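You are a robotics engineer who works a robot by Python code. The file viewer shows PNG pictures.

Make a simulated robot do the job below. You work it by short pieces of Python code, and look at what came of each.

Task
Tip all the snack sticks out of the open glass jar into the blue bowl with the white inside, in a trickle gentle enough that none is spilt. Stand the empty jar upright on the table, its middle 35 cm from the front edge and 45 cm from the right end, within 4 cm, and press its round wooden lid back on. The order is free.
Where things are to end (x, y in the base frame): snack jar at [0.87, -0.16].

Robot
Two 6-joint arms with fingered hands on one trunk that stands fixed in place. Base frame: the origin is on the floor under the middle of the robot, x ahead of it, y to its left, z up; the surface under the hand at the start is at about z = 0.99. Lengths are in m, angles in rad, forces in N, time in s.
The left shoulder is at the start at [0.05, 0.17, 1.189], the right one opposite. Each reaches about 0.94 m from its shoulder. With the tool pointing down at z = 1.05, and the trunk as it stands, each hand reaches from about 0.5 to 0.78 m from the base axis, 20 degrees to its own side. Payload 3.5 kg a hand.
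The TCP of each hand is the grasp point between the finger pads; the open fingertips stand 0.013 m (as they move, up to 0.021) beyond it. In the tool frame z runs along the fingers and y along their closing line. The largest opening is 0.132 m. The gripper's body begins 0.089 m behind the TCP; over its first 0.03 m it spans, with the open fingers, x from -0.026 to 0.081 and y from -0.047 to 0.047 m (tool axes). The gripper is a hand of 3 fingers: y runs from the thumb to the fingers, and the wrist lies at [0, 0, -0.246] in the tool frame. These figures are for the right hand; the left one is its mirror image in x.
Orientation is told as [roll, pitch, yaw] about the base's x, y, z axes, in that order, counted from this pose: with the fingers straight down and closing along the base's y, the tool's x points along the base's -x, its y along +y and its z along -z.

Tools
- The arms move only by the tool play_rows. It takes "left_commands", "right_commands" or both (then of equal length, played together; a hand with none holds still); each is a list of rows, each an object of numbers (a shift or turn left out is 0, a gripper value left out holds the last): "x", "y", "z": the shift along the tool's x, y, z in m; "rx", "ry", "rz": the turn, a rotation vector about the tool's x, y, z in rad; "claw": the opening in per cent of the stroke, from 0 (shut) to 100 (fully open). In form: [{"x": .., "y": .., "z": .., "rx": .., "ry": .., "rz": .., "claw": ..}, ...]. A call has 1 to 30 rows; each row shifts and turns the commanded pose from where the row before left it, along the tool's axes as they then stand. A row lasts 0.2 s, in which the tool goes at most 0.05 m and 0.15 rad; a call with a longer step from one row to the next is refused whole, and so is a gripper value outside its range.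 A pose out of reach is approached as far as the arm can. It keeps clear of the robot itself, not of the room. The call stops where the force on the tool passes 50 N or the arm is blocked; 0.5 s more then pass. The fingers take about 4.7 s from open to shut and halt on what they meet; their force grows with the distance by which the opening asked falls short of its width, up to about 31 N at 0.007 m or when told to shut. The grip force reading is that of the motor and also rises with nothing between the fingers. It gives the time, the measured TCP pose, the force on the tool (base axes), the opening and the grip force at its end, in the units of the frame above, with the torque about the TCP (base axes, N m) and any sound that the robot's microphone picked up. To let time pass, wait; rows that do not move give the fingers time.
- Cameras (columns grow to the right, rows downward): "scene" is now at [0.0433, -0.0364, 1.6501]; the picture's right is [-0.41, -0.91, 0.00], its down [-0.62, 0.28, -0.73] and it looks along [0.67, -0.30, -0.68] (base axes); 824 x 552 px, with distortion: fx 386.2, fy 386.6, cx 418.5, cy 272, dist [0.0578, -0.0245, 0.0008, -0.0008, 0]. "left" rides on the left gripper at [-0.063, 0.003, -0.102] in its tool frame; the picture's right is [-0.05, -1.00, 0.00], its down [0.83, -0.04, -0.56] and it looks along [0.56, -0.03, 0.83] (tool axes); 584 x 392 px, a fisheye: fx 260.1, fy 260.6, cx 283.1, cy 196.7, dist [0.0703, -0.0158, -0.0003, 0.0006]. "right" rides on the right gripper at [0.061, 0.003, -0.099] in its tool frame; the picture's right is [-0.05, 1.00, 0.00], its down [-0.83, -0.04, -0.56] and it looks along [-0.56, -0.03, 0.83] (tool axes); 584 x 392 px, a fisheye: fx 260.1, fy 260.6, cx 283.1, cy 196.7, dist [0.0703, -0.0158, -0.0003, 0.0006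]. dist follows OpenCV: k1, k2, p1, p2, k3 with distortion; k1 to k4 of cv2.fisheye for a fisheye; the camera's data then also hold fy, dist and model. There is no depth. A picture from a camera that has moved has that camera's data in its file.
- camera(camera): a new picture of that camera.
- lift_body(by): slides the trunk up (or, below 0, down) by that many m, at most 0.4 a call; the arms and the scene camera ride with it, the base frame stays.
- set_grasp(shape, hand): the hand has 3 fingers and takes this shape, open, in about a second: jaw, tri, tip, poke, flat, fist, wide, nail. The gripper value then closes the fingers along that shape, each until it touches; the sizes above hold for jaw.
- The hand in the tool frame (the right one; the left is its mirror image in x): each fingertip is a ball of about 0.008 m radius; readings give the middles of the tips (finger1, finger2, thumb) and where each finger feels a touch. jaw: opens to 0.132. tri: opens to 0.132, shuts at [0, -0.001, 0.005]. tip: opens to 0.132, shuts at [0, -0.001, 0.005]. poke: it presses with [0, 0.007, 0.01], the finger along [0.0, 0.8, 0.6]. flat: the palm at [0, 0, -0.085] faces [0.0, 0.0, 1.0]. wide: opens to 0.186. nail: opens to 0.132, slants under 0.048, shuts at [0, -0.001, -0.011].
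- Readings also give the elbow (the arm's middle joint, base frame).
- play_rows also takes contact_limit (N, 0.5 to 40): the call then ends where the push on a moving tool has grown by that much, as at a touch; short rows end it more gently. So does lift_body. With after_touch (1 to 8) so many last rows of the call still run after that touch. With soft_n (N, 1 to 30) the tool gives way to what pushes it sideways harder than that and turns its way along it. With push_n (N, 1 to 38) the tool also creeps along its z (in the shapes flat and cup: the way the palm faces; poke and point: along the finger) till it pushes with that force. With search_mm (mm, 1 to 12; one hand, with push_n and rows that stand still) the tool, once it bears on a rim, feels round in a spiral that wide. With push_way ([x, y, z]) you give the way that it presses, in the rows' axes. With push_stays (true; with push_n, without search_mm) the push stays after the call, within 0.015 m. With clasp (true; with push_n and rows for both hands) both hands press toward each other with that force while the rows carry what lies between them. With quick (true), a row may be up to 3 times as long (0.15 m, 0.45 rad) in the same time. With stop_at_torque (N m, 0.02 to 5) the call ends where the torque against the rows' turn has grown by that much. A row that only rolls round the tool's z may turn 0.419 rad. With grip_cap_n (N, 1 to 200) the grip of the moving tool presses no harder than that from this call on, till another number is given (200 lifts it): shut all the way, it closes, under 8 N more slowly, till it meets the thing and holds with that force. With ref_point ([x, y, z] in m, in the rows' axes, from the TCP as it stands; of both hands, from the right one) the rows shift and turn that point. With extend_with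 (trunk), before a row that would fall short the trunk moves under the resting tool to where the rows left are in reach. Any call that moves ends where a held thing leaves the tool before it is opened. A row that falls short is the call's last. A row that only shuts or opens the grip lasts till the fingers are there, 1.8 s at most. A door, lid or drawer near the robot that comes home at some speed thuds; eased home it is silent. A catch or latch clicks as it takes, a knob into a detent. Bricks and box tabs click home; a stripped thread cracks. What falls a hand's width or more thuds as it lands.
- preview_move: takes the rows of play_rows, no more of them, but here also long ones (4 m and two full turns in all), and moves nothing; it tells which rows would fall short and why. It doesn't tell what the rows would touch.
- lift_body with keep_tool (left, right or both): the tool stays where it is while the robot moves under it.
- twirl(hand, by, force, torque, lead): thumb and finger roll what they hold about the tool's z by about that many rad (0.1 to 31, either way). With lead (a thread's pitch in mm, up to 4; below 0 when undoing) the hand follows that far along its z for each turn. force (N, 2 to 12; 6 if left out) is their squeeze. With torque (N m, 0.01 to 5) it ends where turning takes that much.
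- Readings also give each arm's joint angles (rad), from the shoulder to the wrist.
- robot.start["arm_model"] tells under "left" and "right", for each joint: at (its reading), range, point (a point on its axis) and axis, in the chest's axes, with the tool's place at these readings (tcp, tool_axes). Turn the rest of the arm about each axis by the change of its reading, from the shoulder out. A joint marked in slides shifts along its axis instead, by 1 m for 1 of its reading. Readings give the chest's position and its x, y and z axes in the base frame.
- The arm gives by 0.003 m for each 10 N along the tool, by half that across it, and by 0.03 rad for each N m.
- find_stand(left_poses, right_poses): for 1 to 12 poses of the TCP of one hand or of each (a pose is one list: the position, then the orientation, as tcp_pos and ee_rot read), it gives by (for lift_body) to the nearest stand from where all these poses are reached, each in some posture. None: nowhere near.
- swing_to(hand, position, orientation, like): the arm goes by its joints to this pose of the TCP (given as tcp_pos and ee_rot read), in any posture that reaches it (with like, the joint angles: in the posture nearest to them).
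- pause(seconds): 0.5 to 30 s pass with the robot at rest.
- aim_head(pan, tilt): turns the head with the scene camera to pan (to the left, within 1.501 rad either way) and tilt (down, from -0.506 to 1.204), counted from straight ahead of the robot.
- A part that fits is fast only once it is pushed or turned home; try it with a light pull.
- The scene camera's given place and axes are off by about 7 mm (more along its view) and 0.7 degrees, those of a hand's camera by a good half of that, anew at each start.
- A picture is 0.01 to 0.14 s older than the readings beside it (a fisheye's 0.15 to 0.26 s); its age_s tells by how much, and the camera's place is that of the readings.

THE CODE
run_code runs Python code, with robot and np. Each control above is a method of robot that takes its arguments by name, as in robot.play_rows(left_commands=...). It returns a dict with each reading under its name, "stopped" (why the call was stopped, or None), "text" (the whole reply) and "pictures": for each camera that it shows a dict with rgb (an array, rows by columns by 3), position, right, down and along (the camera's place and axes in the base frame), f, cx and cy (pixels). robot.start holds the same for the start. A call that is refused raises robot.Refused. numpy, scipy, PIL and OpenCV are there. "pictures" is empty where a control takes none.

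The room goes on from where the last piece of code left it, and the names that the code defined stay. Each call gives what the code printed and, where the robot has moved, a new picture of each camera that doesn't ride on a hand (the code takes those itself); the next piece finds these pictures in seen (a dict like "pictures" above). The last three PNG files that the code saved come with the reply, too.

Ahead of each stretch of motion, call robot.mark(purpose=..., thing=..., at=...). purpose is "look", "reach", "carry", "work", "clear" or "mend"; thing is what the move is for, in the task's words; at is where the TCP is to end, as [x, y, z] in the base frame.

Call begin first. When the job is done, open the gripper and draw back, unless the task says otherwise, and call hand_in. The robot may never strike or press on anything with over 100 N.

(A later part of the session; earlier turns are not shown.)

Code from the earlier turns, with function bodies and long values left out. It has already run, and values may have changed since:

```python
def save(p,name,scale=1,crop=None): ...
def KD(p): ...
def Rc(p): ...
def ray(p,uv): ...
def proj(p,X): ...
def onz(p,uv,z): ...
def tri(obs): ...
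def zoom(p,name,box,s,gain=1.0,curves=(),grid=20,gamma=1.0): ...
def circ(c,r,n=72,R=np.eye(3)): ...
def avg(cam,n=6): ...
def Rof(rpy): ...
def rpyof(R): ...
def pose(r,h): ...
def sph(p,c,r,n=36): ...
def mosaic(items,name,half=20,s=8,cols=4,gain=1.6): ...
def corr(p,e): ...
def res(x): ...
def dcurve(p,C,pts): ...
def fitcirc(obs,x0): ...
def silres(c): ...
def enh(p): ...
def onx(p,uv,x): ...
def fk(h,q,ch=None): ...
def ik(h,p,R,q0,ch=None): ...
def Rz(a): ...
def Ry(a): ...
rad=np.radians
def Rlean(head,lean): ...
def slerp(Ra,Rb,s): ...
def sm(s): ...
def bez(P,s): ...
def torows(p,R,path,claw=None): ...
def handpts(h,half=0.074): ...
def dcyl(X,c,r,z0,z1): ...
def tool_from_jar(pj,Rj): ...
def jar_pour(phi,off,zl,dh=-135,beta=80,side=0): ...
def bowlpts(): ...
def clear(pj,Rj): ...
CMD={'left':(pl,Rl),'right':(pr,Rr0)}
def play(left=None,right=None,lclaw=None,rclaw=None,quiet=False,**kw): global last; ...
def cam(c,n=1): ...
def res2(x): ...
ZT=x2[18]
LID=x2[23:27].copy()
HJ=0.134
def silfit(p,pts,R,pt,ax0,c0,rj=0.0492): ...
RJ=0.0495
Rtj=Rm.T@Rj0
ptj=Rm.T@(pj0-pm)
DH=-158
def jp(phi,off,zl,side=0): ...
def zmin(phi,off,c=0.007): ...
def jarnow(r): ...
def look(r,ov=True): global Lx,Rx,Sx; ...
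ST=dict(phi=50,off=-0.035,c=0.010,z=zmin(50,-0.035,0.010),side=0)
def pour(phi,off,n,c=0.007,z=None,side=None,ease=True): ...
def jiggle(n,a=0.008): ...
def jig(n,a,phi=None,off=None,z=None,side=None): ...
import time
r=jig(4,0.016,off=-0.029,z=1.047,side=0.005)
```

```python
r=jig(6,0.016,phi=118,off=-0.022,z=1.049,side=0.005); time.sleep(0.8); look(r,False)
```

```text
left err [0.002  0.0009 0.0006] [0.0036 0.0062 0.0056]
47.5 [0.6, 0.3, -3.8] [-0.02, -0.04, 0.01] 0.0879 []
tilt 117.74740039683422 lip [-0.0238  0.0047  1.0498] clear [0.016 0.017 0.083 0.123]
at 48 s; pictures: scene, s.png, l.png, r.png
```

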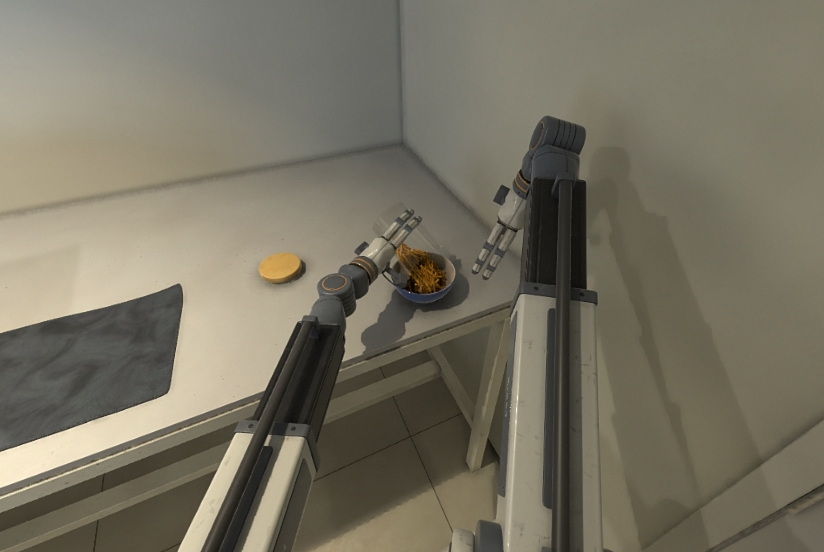

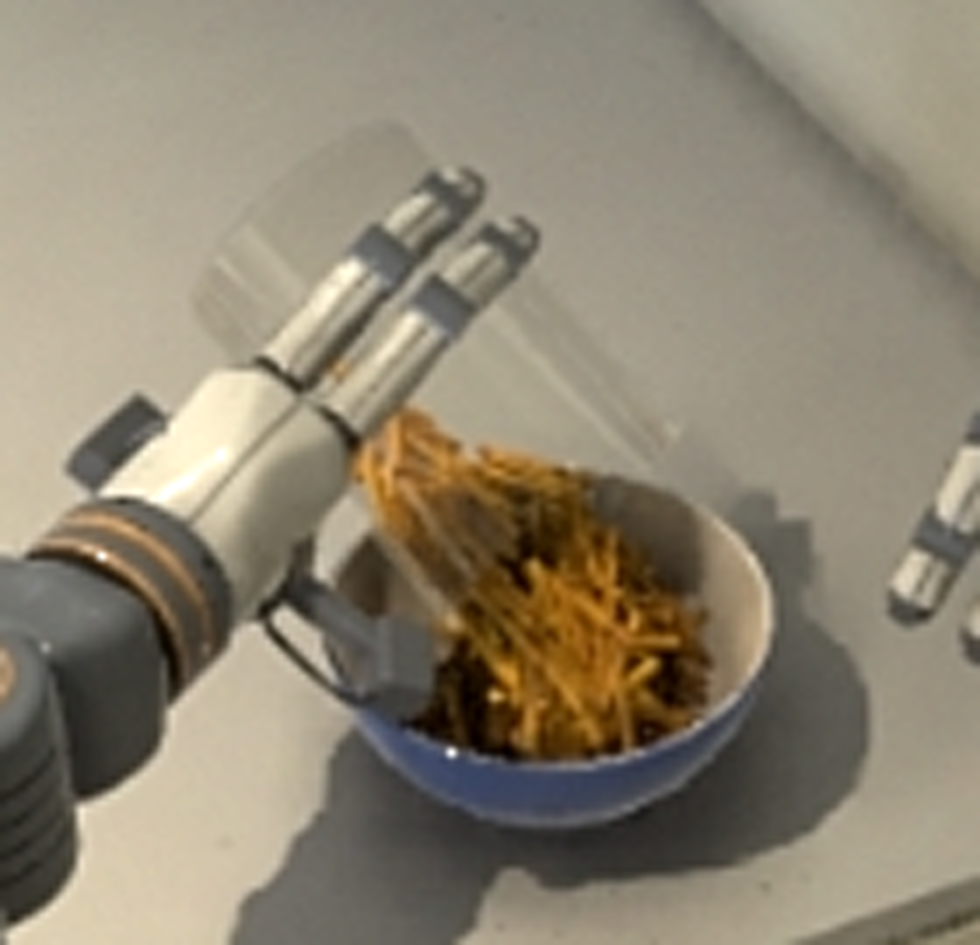

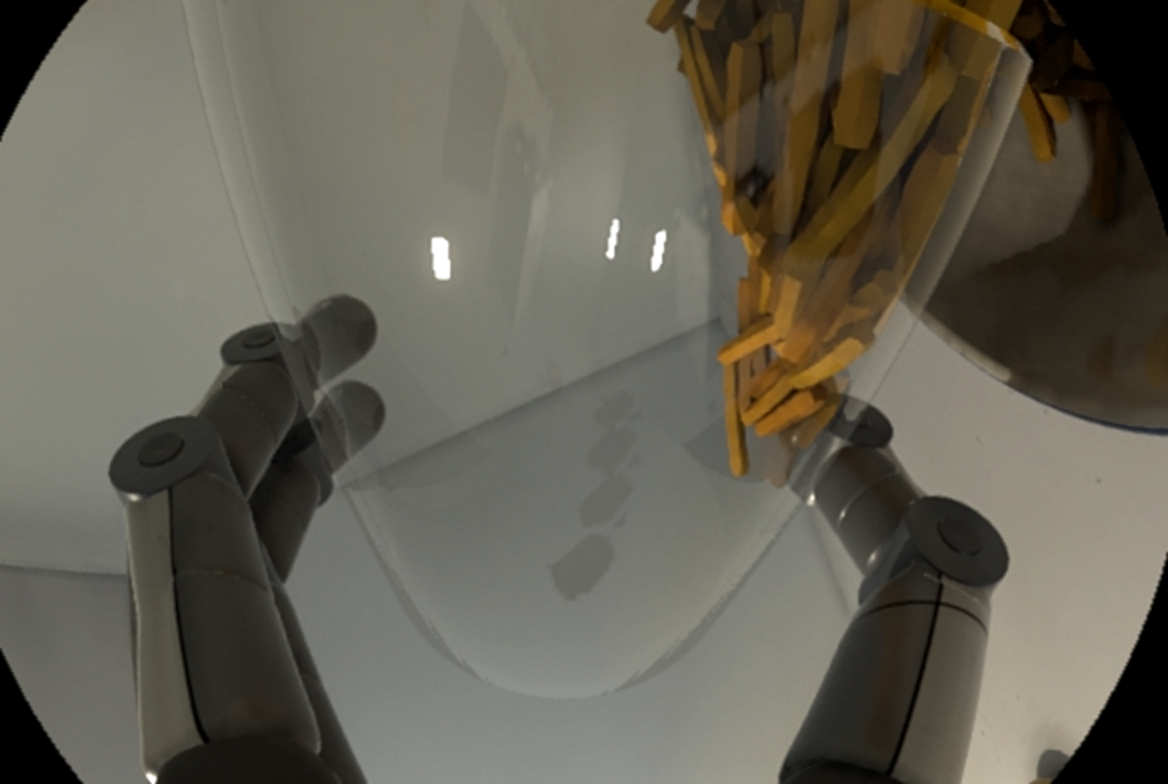

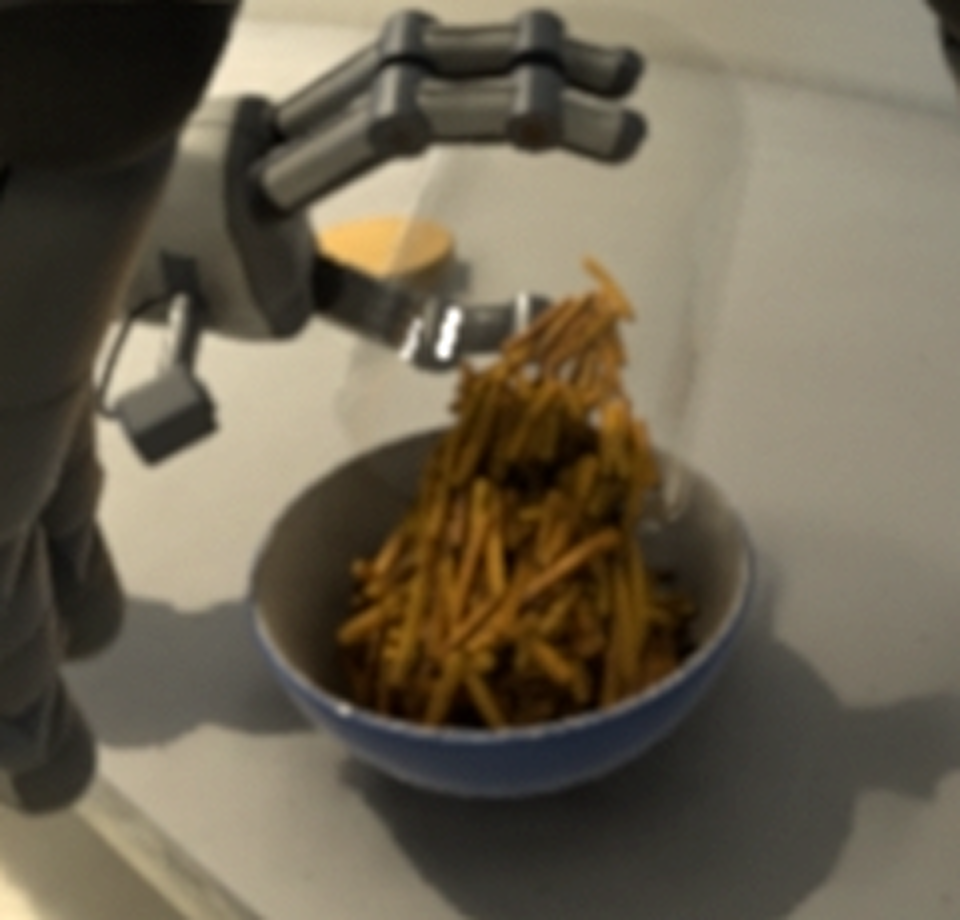

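```python
r=jig(7,0.013,phi=127,off=-0.031,z=1.056,side=0.001); time.sleep(0.8); look(r,False)
```

```text
left err [ 0.0021 -0.0013  0.001 ] [ 0.0018  0.0037 -0.0019]
51.2 [0.4, -0.5, -3.9] [-0.01, -0.03, 0.0] 0.0879 []
tilt 126.84328883192074 lip [-0.0322  0.0027  1.0572] clear [0.024 0.018 0.085 0.148]
at 52 s; pictures: scene, s.png, l.png, r.png
```

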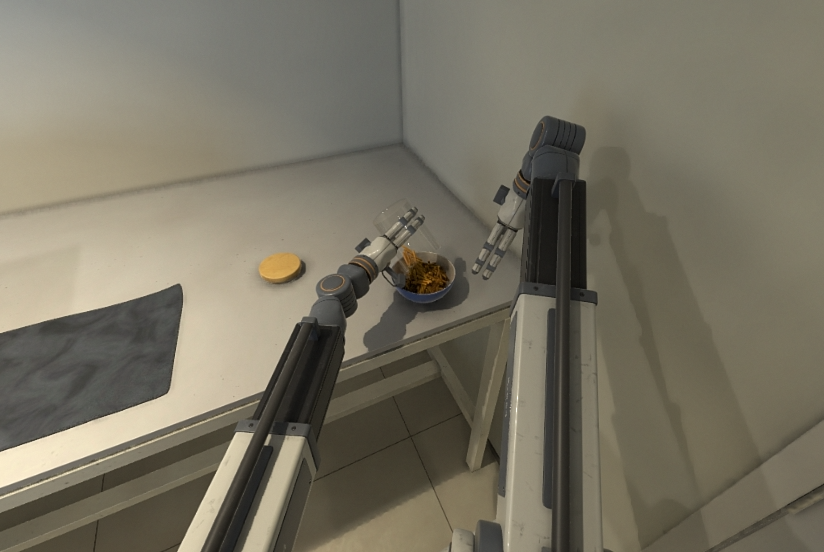

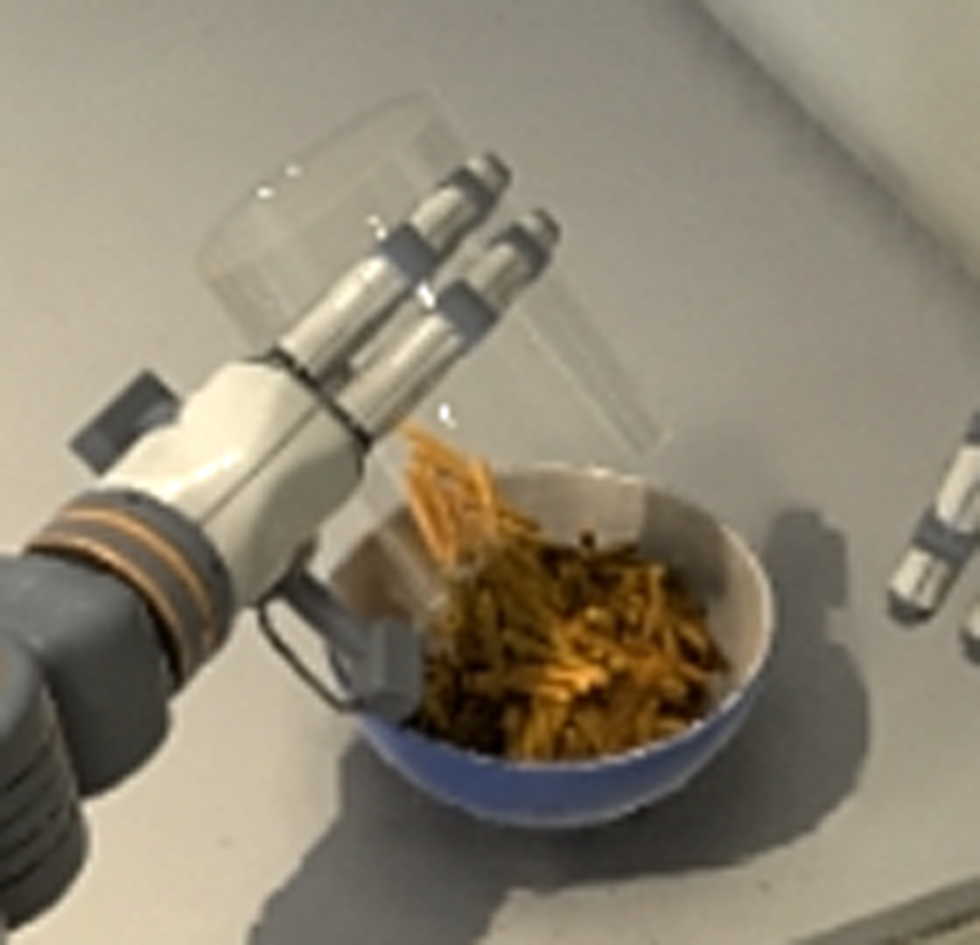

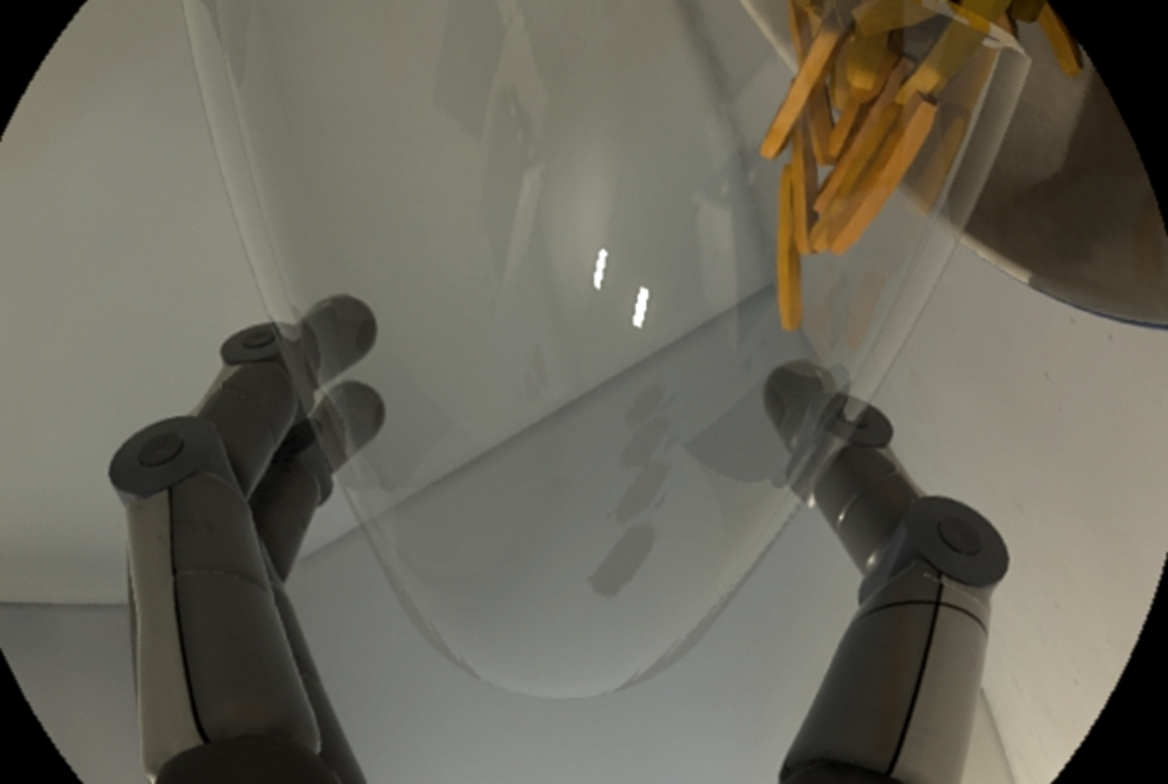

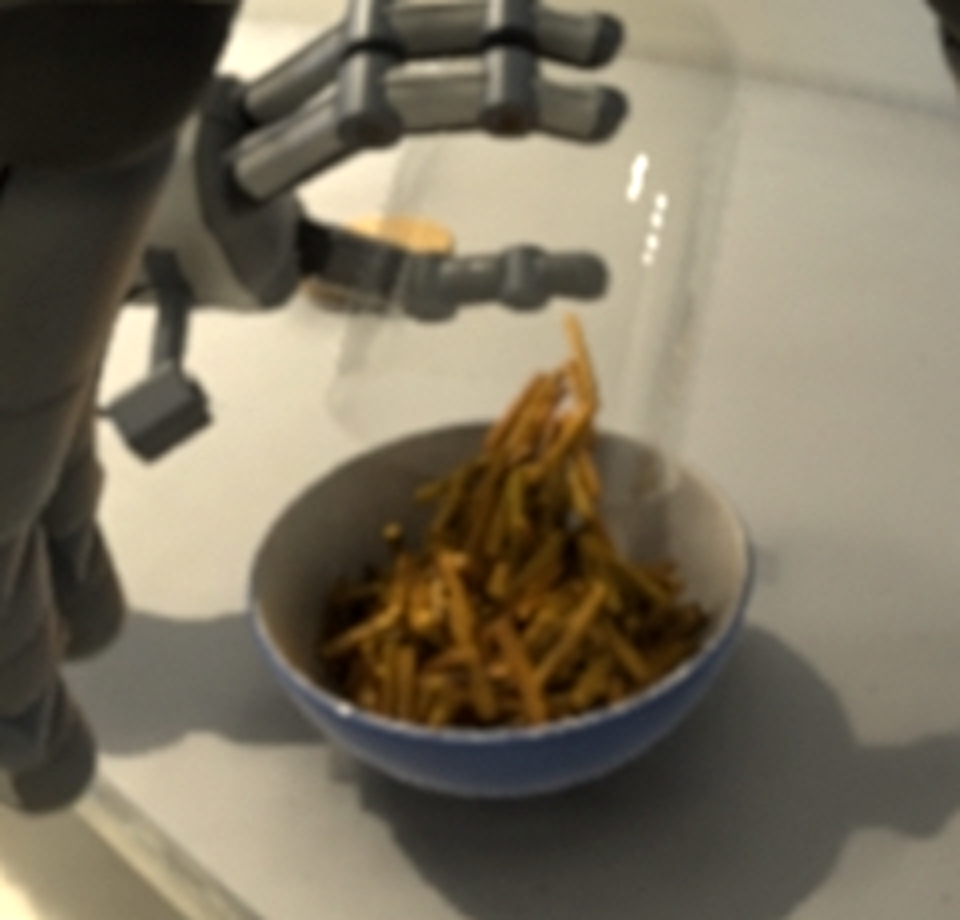

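```python
r=jig(6,0.012,phi=136,off=-0.029,z=1.065,side=-0.002); time.sleep(0.8); look(r,False); print(r['left_joint angles'])
```

```text
left err [ 0.0015 -0.0009  0.0008] [-0.001   0.0021 -0.0005]
54.6 [-0.8, 0.2, -3.7] [-0.02, -0.04, -0.02] 0.0879 []
tilt 135.86476176669493 lip [-0.0298 -0.0006  1.0658] clear [0.037 0.019 0.086 0.173]
[-0.532, 1.503, 0.0, 0.138, 1.831, -0.393, -2.649]
at 55 s; pictures: scene, s.png, l.png, r.png
```

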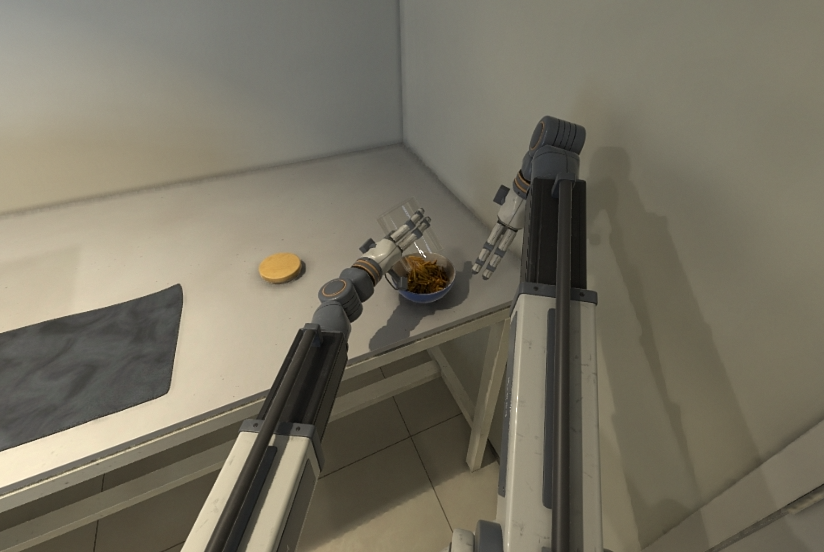

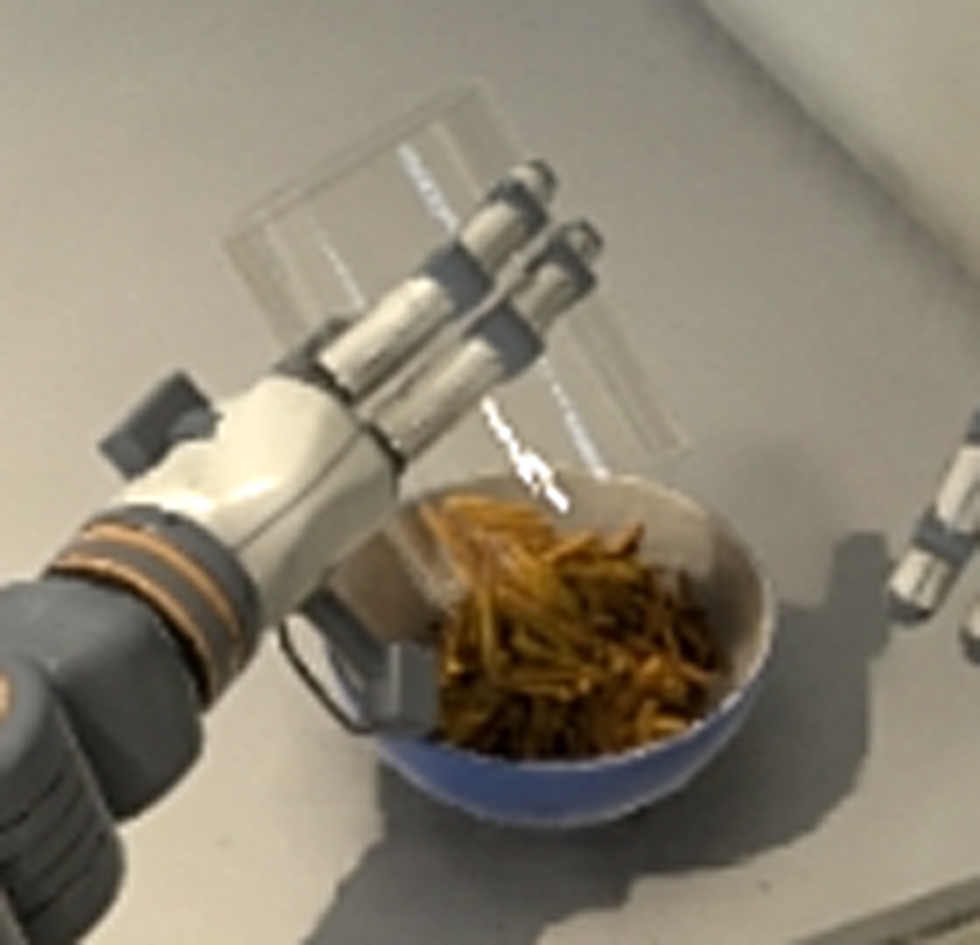

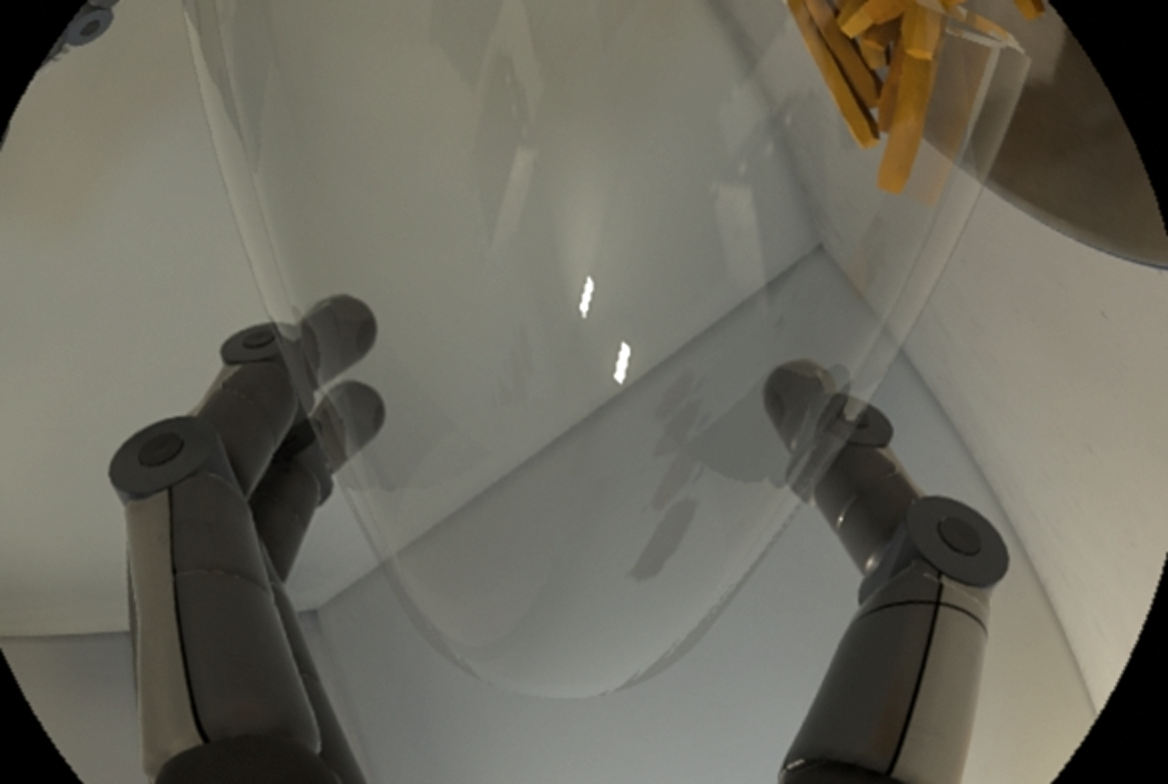

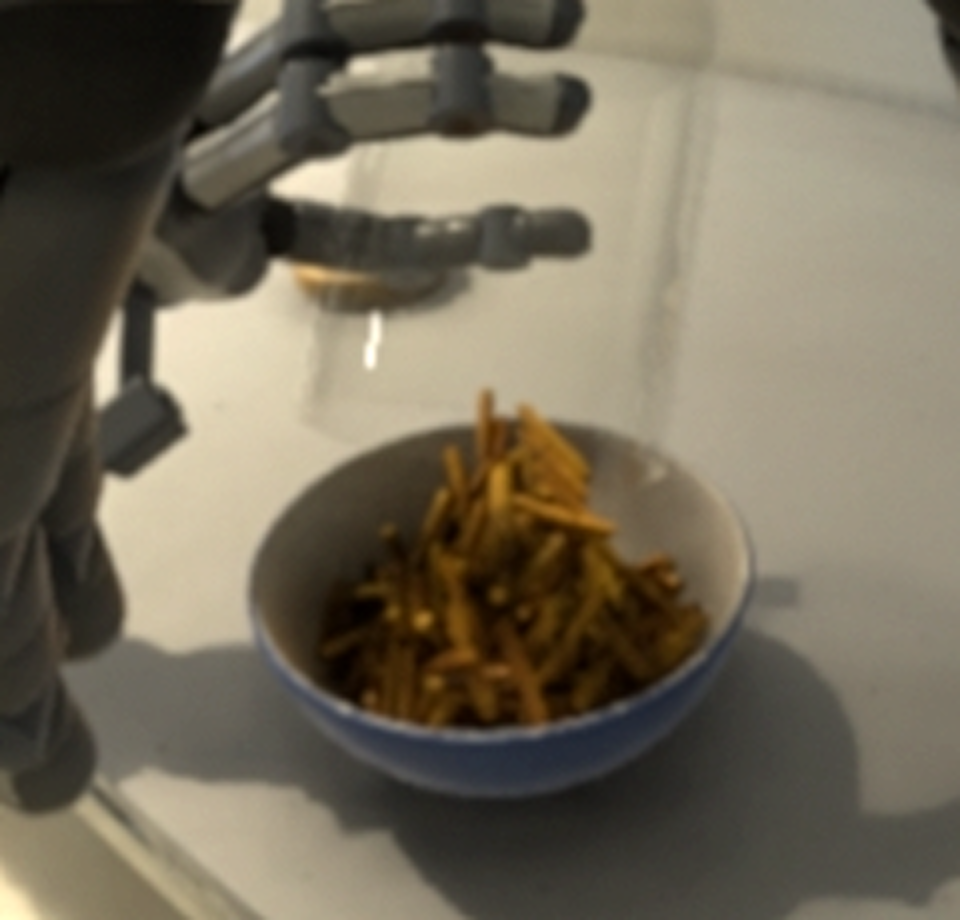

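```python
r=pour(140,-0.036,16,c=0.006,z=1.094); time.sleep(0.8); look(r,False)
```

```text
left err [ 0.0023 -0.0016  0.002 ] [-0.0002 -0.0022  0.0007]
58.6 [0.4, -0.5, -3.6] [-0.01, -0.02, 0.02] 0.0879 [-0.531, 1.548, 0.0, 0.138, 1.775, -0.391, -2.651] []
tilt 140.1133269661114 lip [-0.0377  0.0004  1.0959] clear [0.052 0.047 0.113 0.209]
at 59 s; pictures: scene, s.png, l.png, r.png
```

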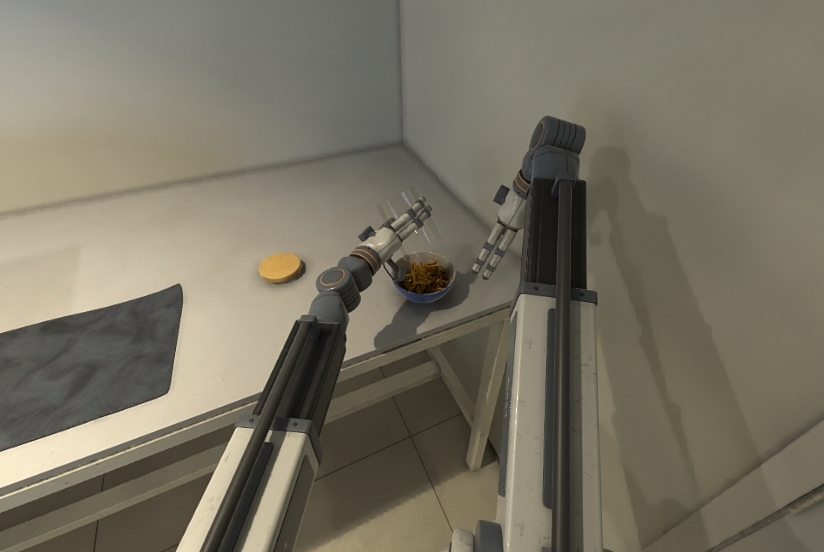

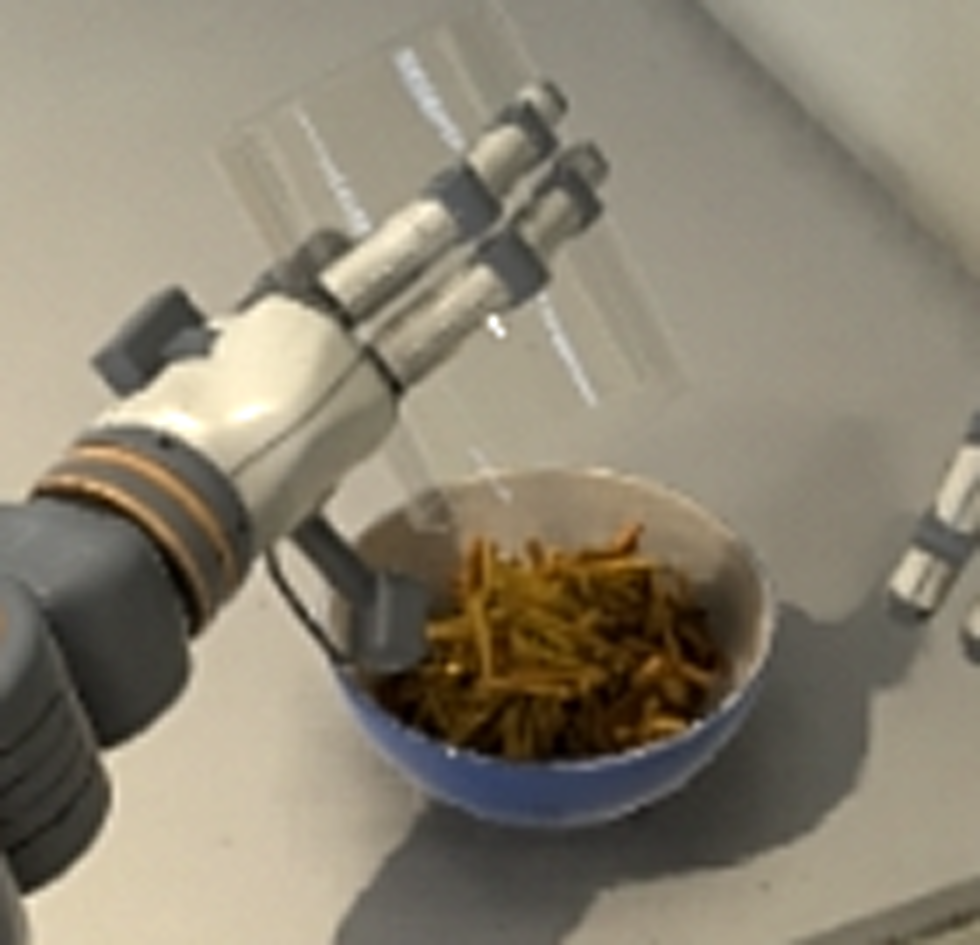

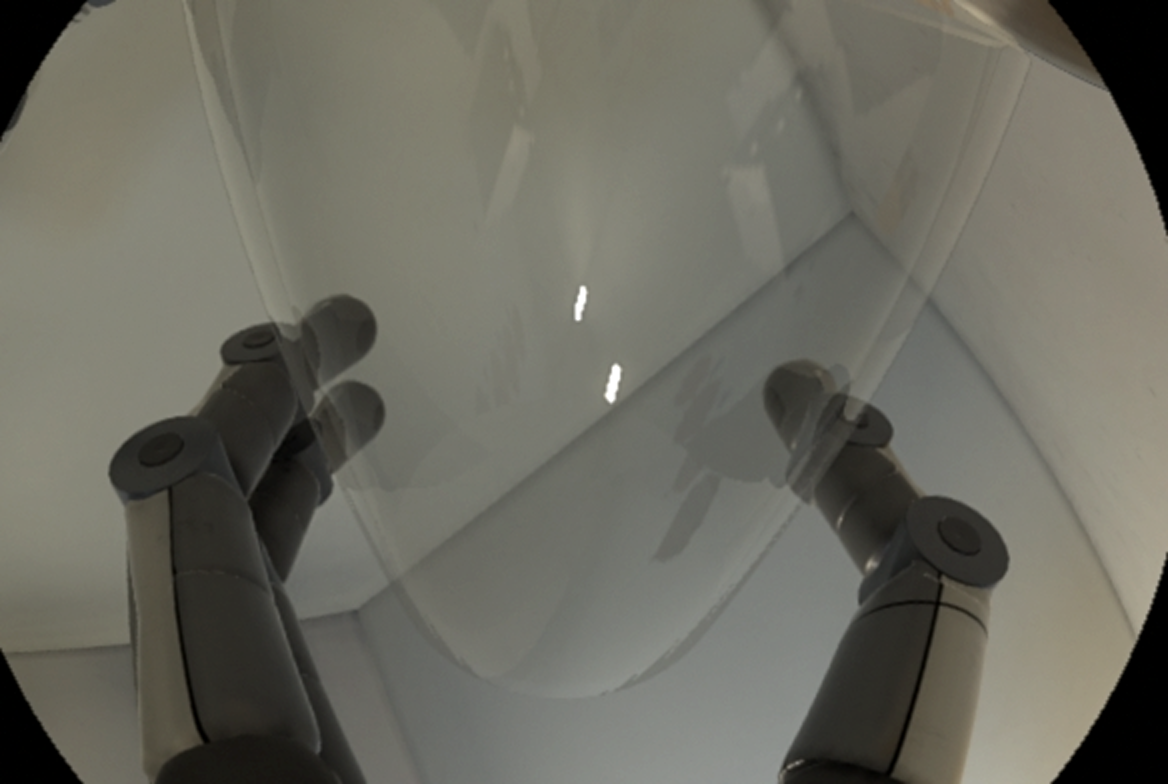

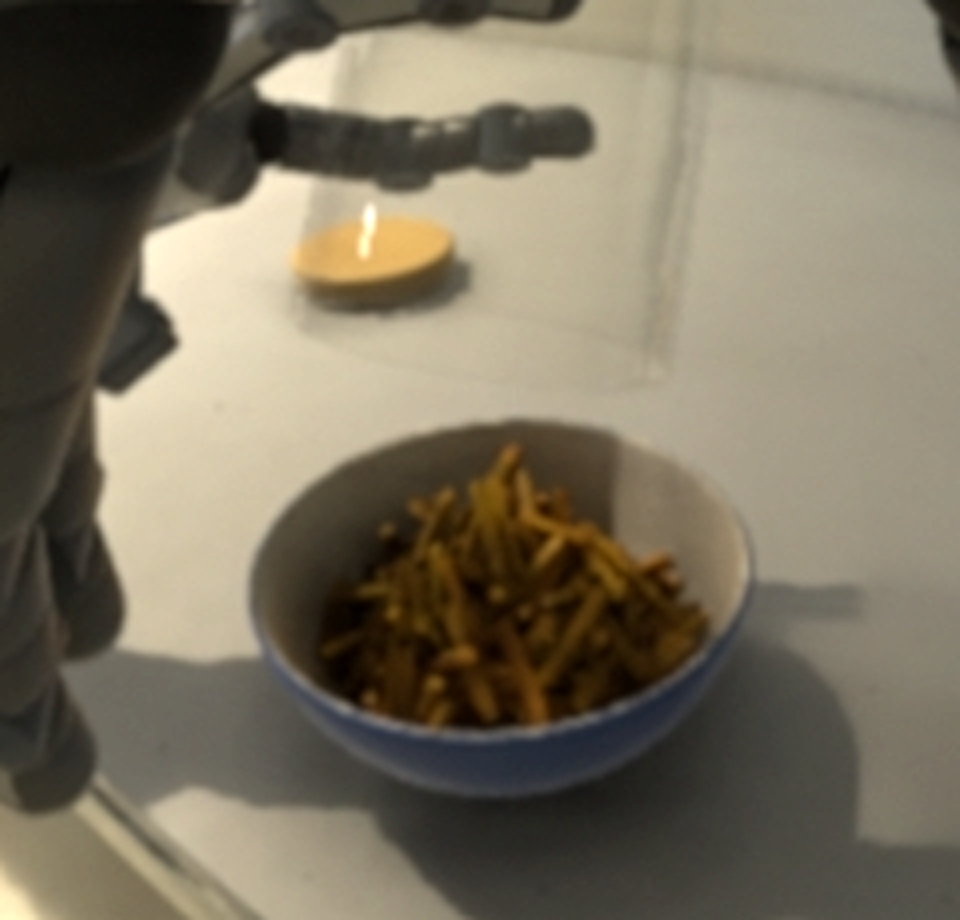

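```python
JT=np.array([0.856,-0.159,ZT]); psi2=-52
pP,RP=tool_from_jar(JT,Rz(rad(psi2)))
p0,Rs=CMD['left']; N=28; path=[]; pH=pP+[0,0,0.008]
for s in np.arange(1,N+1)/N:
    p=bez([p0,p0+[0.07,0.035,0.0],pH+[0,0,0.09],pH],sm(s))
    u=min(s/0.88,1); e=0.7*sm(u)+0.3*u
    phi=140*(1-e); hdg=DH+80+(psi2-DH-80)*sm(u)
    path.append((p,Rz(rad(hdg-80))@Ry(rad(phi))@Rz(rad(80))@Rtj.T))
q=r['left_joint angles']
for p,R in path[1::2]:
    q=ik('left',p,R,q); print(p,np.round(q,2),np.round(clear(p+R@ptj,R@Rtj),3))
rows=torows(p0,Rs,path); print(max(np.linalg.norm([w['rx'],w['ry'],w['rz']]) for w in rows))
print(robot.preview_move(left_commands=rows)['text'])
for lean in(31,33,35):
    for c,hh in[(np.r_[LID[:2],ZT+0.016],10),(np.r_[LID[:2],ZT+0.16],10),(np.r_[JT[:2],ZT+HJ+0.03],1),(np.r_[JT[:2],ZT+HJ+0.008],1)]:
        R=Rlean(hh,lean); print(lean,c,np.round(ik('right',c-0.005*R[:,2],R,[0,1.7,0,.25,0,-1.2,-1.57]),3))
```

```text
[ 0.6841 -0.3055  1.1881] [-0.53  1.56  0.    0.14  1.69 -0.37 -2.48] [0.056 0.05  0.117 0.201]
[ 0.693  -0.3007  1.1877] [-0.53  1.57  0.    0.14  1.53 -0.35 -2.18] [0.061 0.059 0.128 0.19 ]
[ 0.7072 -0.2919  1.1861] [-0.51  1.59  0.    0.15  1.32 -0.35 -1.79] [0.064 0.072 0.137 0.175]
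[ 0.726  -0.2789  1.1824] [-0.49  1.61  0.    0.16  1.12 -0.37 -1.37] [0.066 0.071 0.129 0.156]
[ 0.7482 -0.262   1.1759] [-0.45  1.62  0.    0.17  0.99 -0.43 -1.01] [0.071 0.073 0.122 0.136]
[ 0.7723 -0.2423  1.1659] [-0.41  1.62  0.    0.19  0.95 -0.49 -0.71] [0.08  0.08  0.114 0.114]
[ 0.796  -0.2216  1.1525] [-0.36  1.61  0.    0.2   0.97 -0.55 -0.48] [0.095 0.09  0.107 0.094]
[ 0.8174 -0.2021  1.136 ] [-0.31  1.59  0.    0.22  1.03 -0.6  -0.29] [0.112 0.103 0.1   0.075]
[ 0.8347 -0.1858  1.1174] [-0.27  1.56  0.    0.23  1.11 -0.64 -0.14] [0.129 0.115 0.092 0.059]
[ 0.847  -0.1738  1.098 ] [-0.24  1.53  0.    0.25  1.2  -0.66 -0.03] [0.142 0.125 0.083 0.045]
[ 0.8543 -0.1666  1.0795] [-0.23  1.49  0.    0.25  1.29 -0.68  0.04] [0.15  0.132 0.074 0.032]
[ 0.8576 -0.1633  1.064 ] [-0.22  1.46  0.    0.26  1.35 -0.69  0.08] [0.153 0.135 0.055 0.021]
[ 0.8585 -0.1624  1.0533] [-0.21  1.45  0.    0.26  1.38 -0.69  0.07] [0.154 0.136 0.043 0.012]
[ 0.8585 -0.1623  1.0494] [-0.21  1.44  0.    0.26  1.39 -0.69  0.06] [0.154 0.136 0.039 0.008]
0.13660899286946473
every row is in reach
left fingertips at the last pose, as now bent (base frame): [[0.906, -0.137, 1.061], [0.903, -0.132, 1.038], [0.819, -0.2, 1.05]]
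31 [ 0.8494 -0.0283  1.0054] [-0.175  1.616  0.     0.263  0.    -1.077 -1.57 ]
31 [ 0.8494 -0.0283  1.1494] [-0.175  1.822  0.     0.284  0.    -1.282 -1.57 ]
31 [ 0.856  -0.159   1.1534] [-0.012  1.83   0.     0.28   0.003 -1.29  -1.576]
31 [ 0.856  -0.159   1.1314] [-0.012  1.799  0.     0.274  0.003 -1.259 -1.576]
33 [ 0.8494 -0.0283  1.0054] [-0.175  1.61   0.     0.255  0.    -1.035 -1.57 ]
33 [ 0.8494 -0.0283  1.1494] [-0.175  1.818  0.     0.276  0.    -1.244 -1.57 ]
33 [ 0.856  -0.159   1.1534] [-0.012  1.826  0.     0.271  0.003 -1.251 -1.576]
33 [ 0.856  -0.159   1.1314] [-0.012  1.795  0.     0.266  0.003 -1.22  -1.576]
35 [ 0.8494 -0.0283  1.0054] [-0.175  1.603  0.     0.247  0.    -0.993 -1.57 ]
35 [ 0.8494 -0.0283  1.1494] [-0.175  1.814  0.     0.268  0.    -1.204 -1.57 ]
35 [ 0.856  -0.159   1.1534] [-0.012  1.822  0.     0.263  0.004 -1.212 -1.577]
35 [ 0.856  -0.159   1.1314] [-0.012  1.79   0.     0.258  0.004 -1.181 -1.577]
at 59 s; pictures: scene
```

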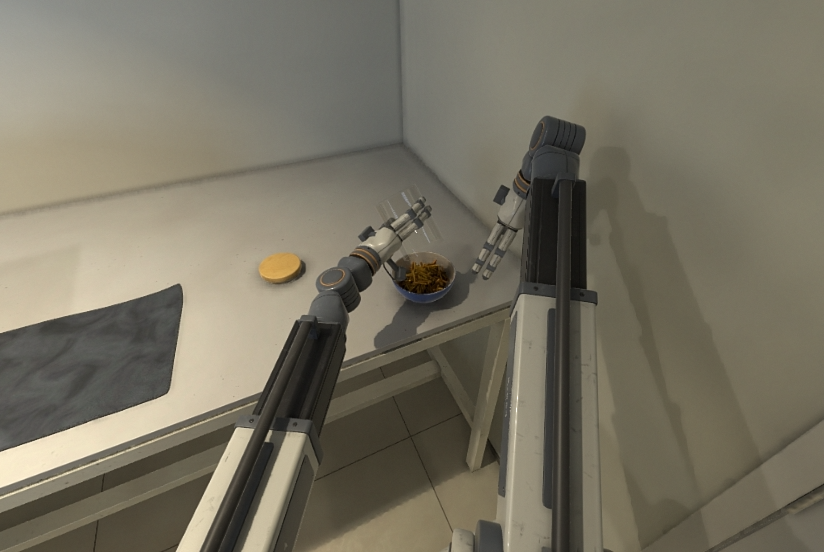

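```python
robot.mark(purpose='carry',thing='snack jar',at=[float(v) for v in pP])
r=play(left=path,quiet=True); print(r['left_wrist_force'])
if not r['stopped']:
    r=play(left=[(pH-[0,0,d],RP) for d in(0.003,0.005,0.0065,0.008,0.009,0.010,0.011)],contact_limit=3.5)
L3,S3=cam('left',3),cam('scene',3); R3=cam('right',3); r3=r
pj,Rj=jarnow(r); print(pj,Rj[:,2])
cv=[(circ(pj+Rj[:,2]*z,RJ,60,Rj),(255,0,0)) for z in(0,HJ)]
zoom(L3,'l.png',(0,0,584,392),2,1.3,cv,grid=40); zoom(S3,'s.png',(240,180,480,320),5,1.4,cv,grid=20); zoom(R3,'r.png',(170,90,420,340),4,1.4,cv,grid=20)
```

```text
left err [ 0.0007 -0.0009  0.0018] [ 0.0057 -0.0008 -0.0083]
[-0.8, 0.4, -3.8]
left err [ 0.0016 -0.0005  0.0019] [ 0.0038 -0.     -0.0052]
time_s: 67.0
left_tcp_pos: [0.8601, -0.1628, 1.0403]
left_ee_rot: [0.001, -1.352, -0.915]
left_wrist_force: [-1.1, 0.3, -0.4]
left_ft_torque: [-0.06, 0.05, 0.0]
left_width: 0.0879
left_gripper_force: 31.5
left_shape: jaw
left_fingertips: [[-0.012, 0.0525, 0.0049], [0.0118, 0.0532, 0.0045], [0.0004, -0.0549, 0.0044]]
left_touch: [[-0.0104, 0.0473, 0.004], [0.0116, 0.0499, 0.0041], [-0.0004, -0.0506, -0.0041]]
left_joint angles: [-0.211, 1.433, 0.0, 0.264, 1.398, -0.695, 0.044]
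left_elbow: [0.6123, 0.0503, 1.1103]
right_tcp_pos: [0.5333, -0.4353, 1.161]
right_ee_rot: [0.001, -0.279, 0.696]
right_wrist_force: [0.1, 0.5, -0.1]
right_ft_torque: [0.01, 0.02, 0.01]
right_width: 0.1316
right_gripper_force: 0.1
right_shape: jaw
right_fingertips: [[0.0116, 0.0739, 0.005], [-0.0121, 0.0746, 0.0048], [0.0003, -0.0744, 0.0033]]
right_joint angles: [0.623, 1.948, 0.0, 0.15, 0.284, -1.864, -2.796]
right_elbow: [0.4064, -0.4253, 1.3637]
left joints allow a turn about the tool's z of: [2.967, -2.967]
trunk travel left (down, up): [-0.674, 0.036]
chest position: [0.0017, -0.0013, 1.189]
chest axes: [[1.0, 0.0, -0.0011], [0.0, 1.0, 0.0006], [0.0011, -0.0006, 1.0]]
head pan, tilt: [-0.421, 0.747]
stopped in row 7 (left hand): the force on the tool changed by as much as was asked; the commanded pose now lies on the row's line, as far along as the tool got
[ 0.8576 -0.1593  0.9883] [-0.     -0.0038  1.    ]
at 67 s; pictures: scene, l.png, s.png, r.png
```

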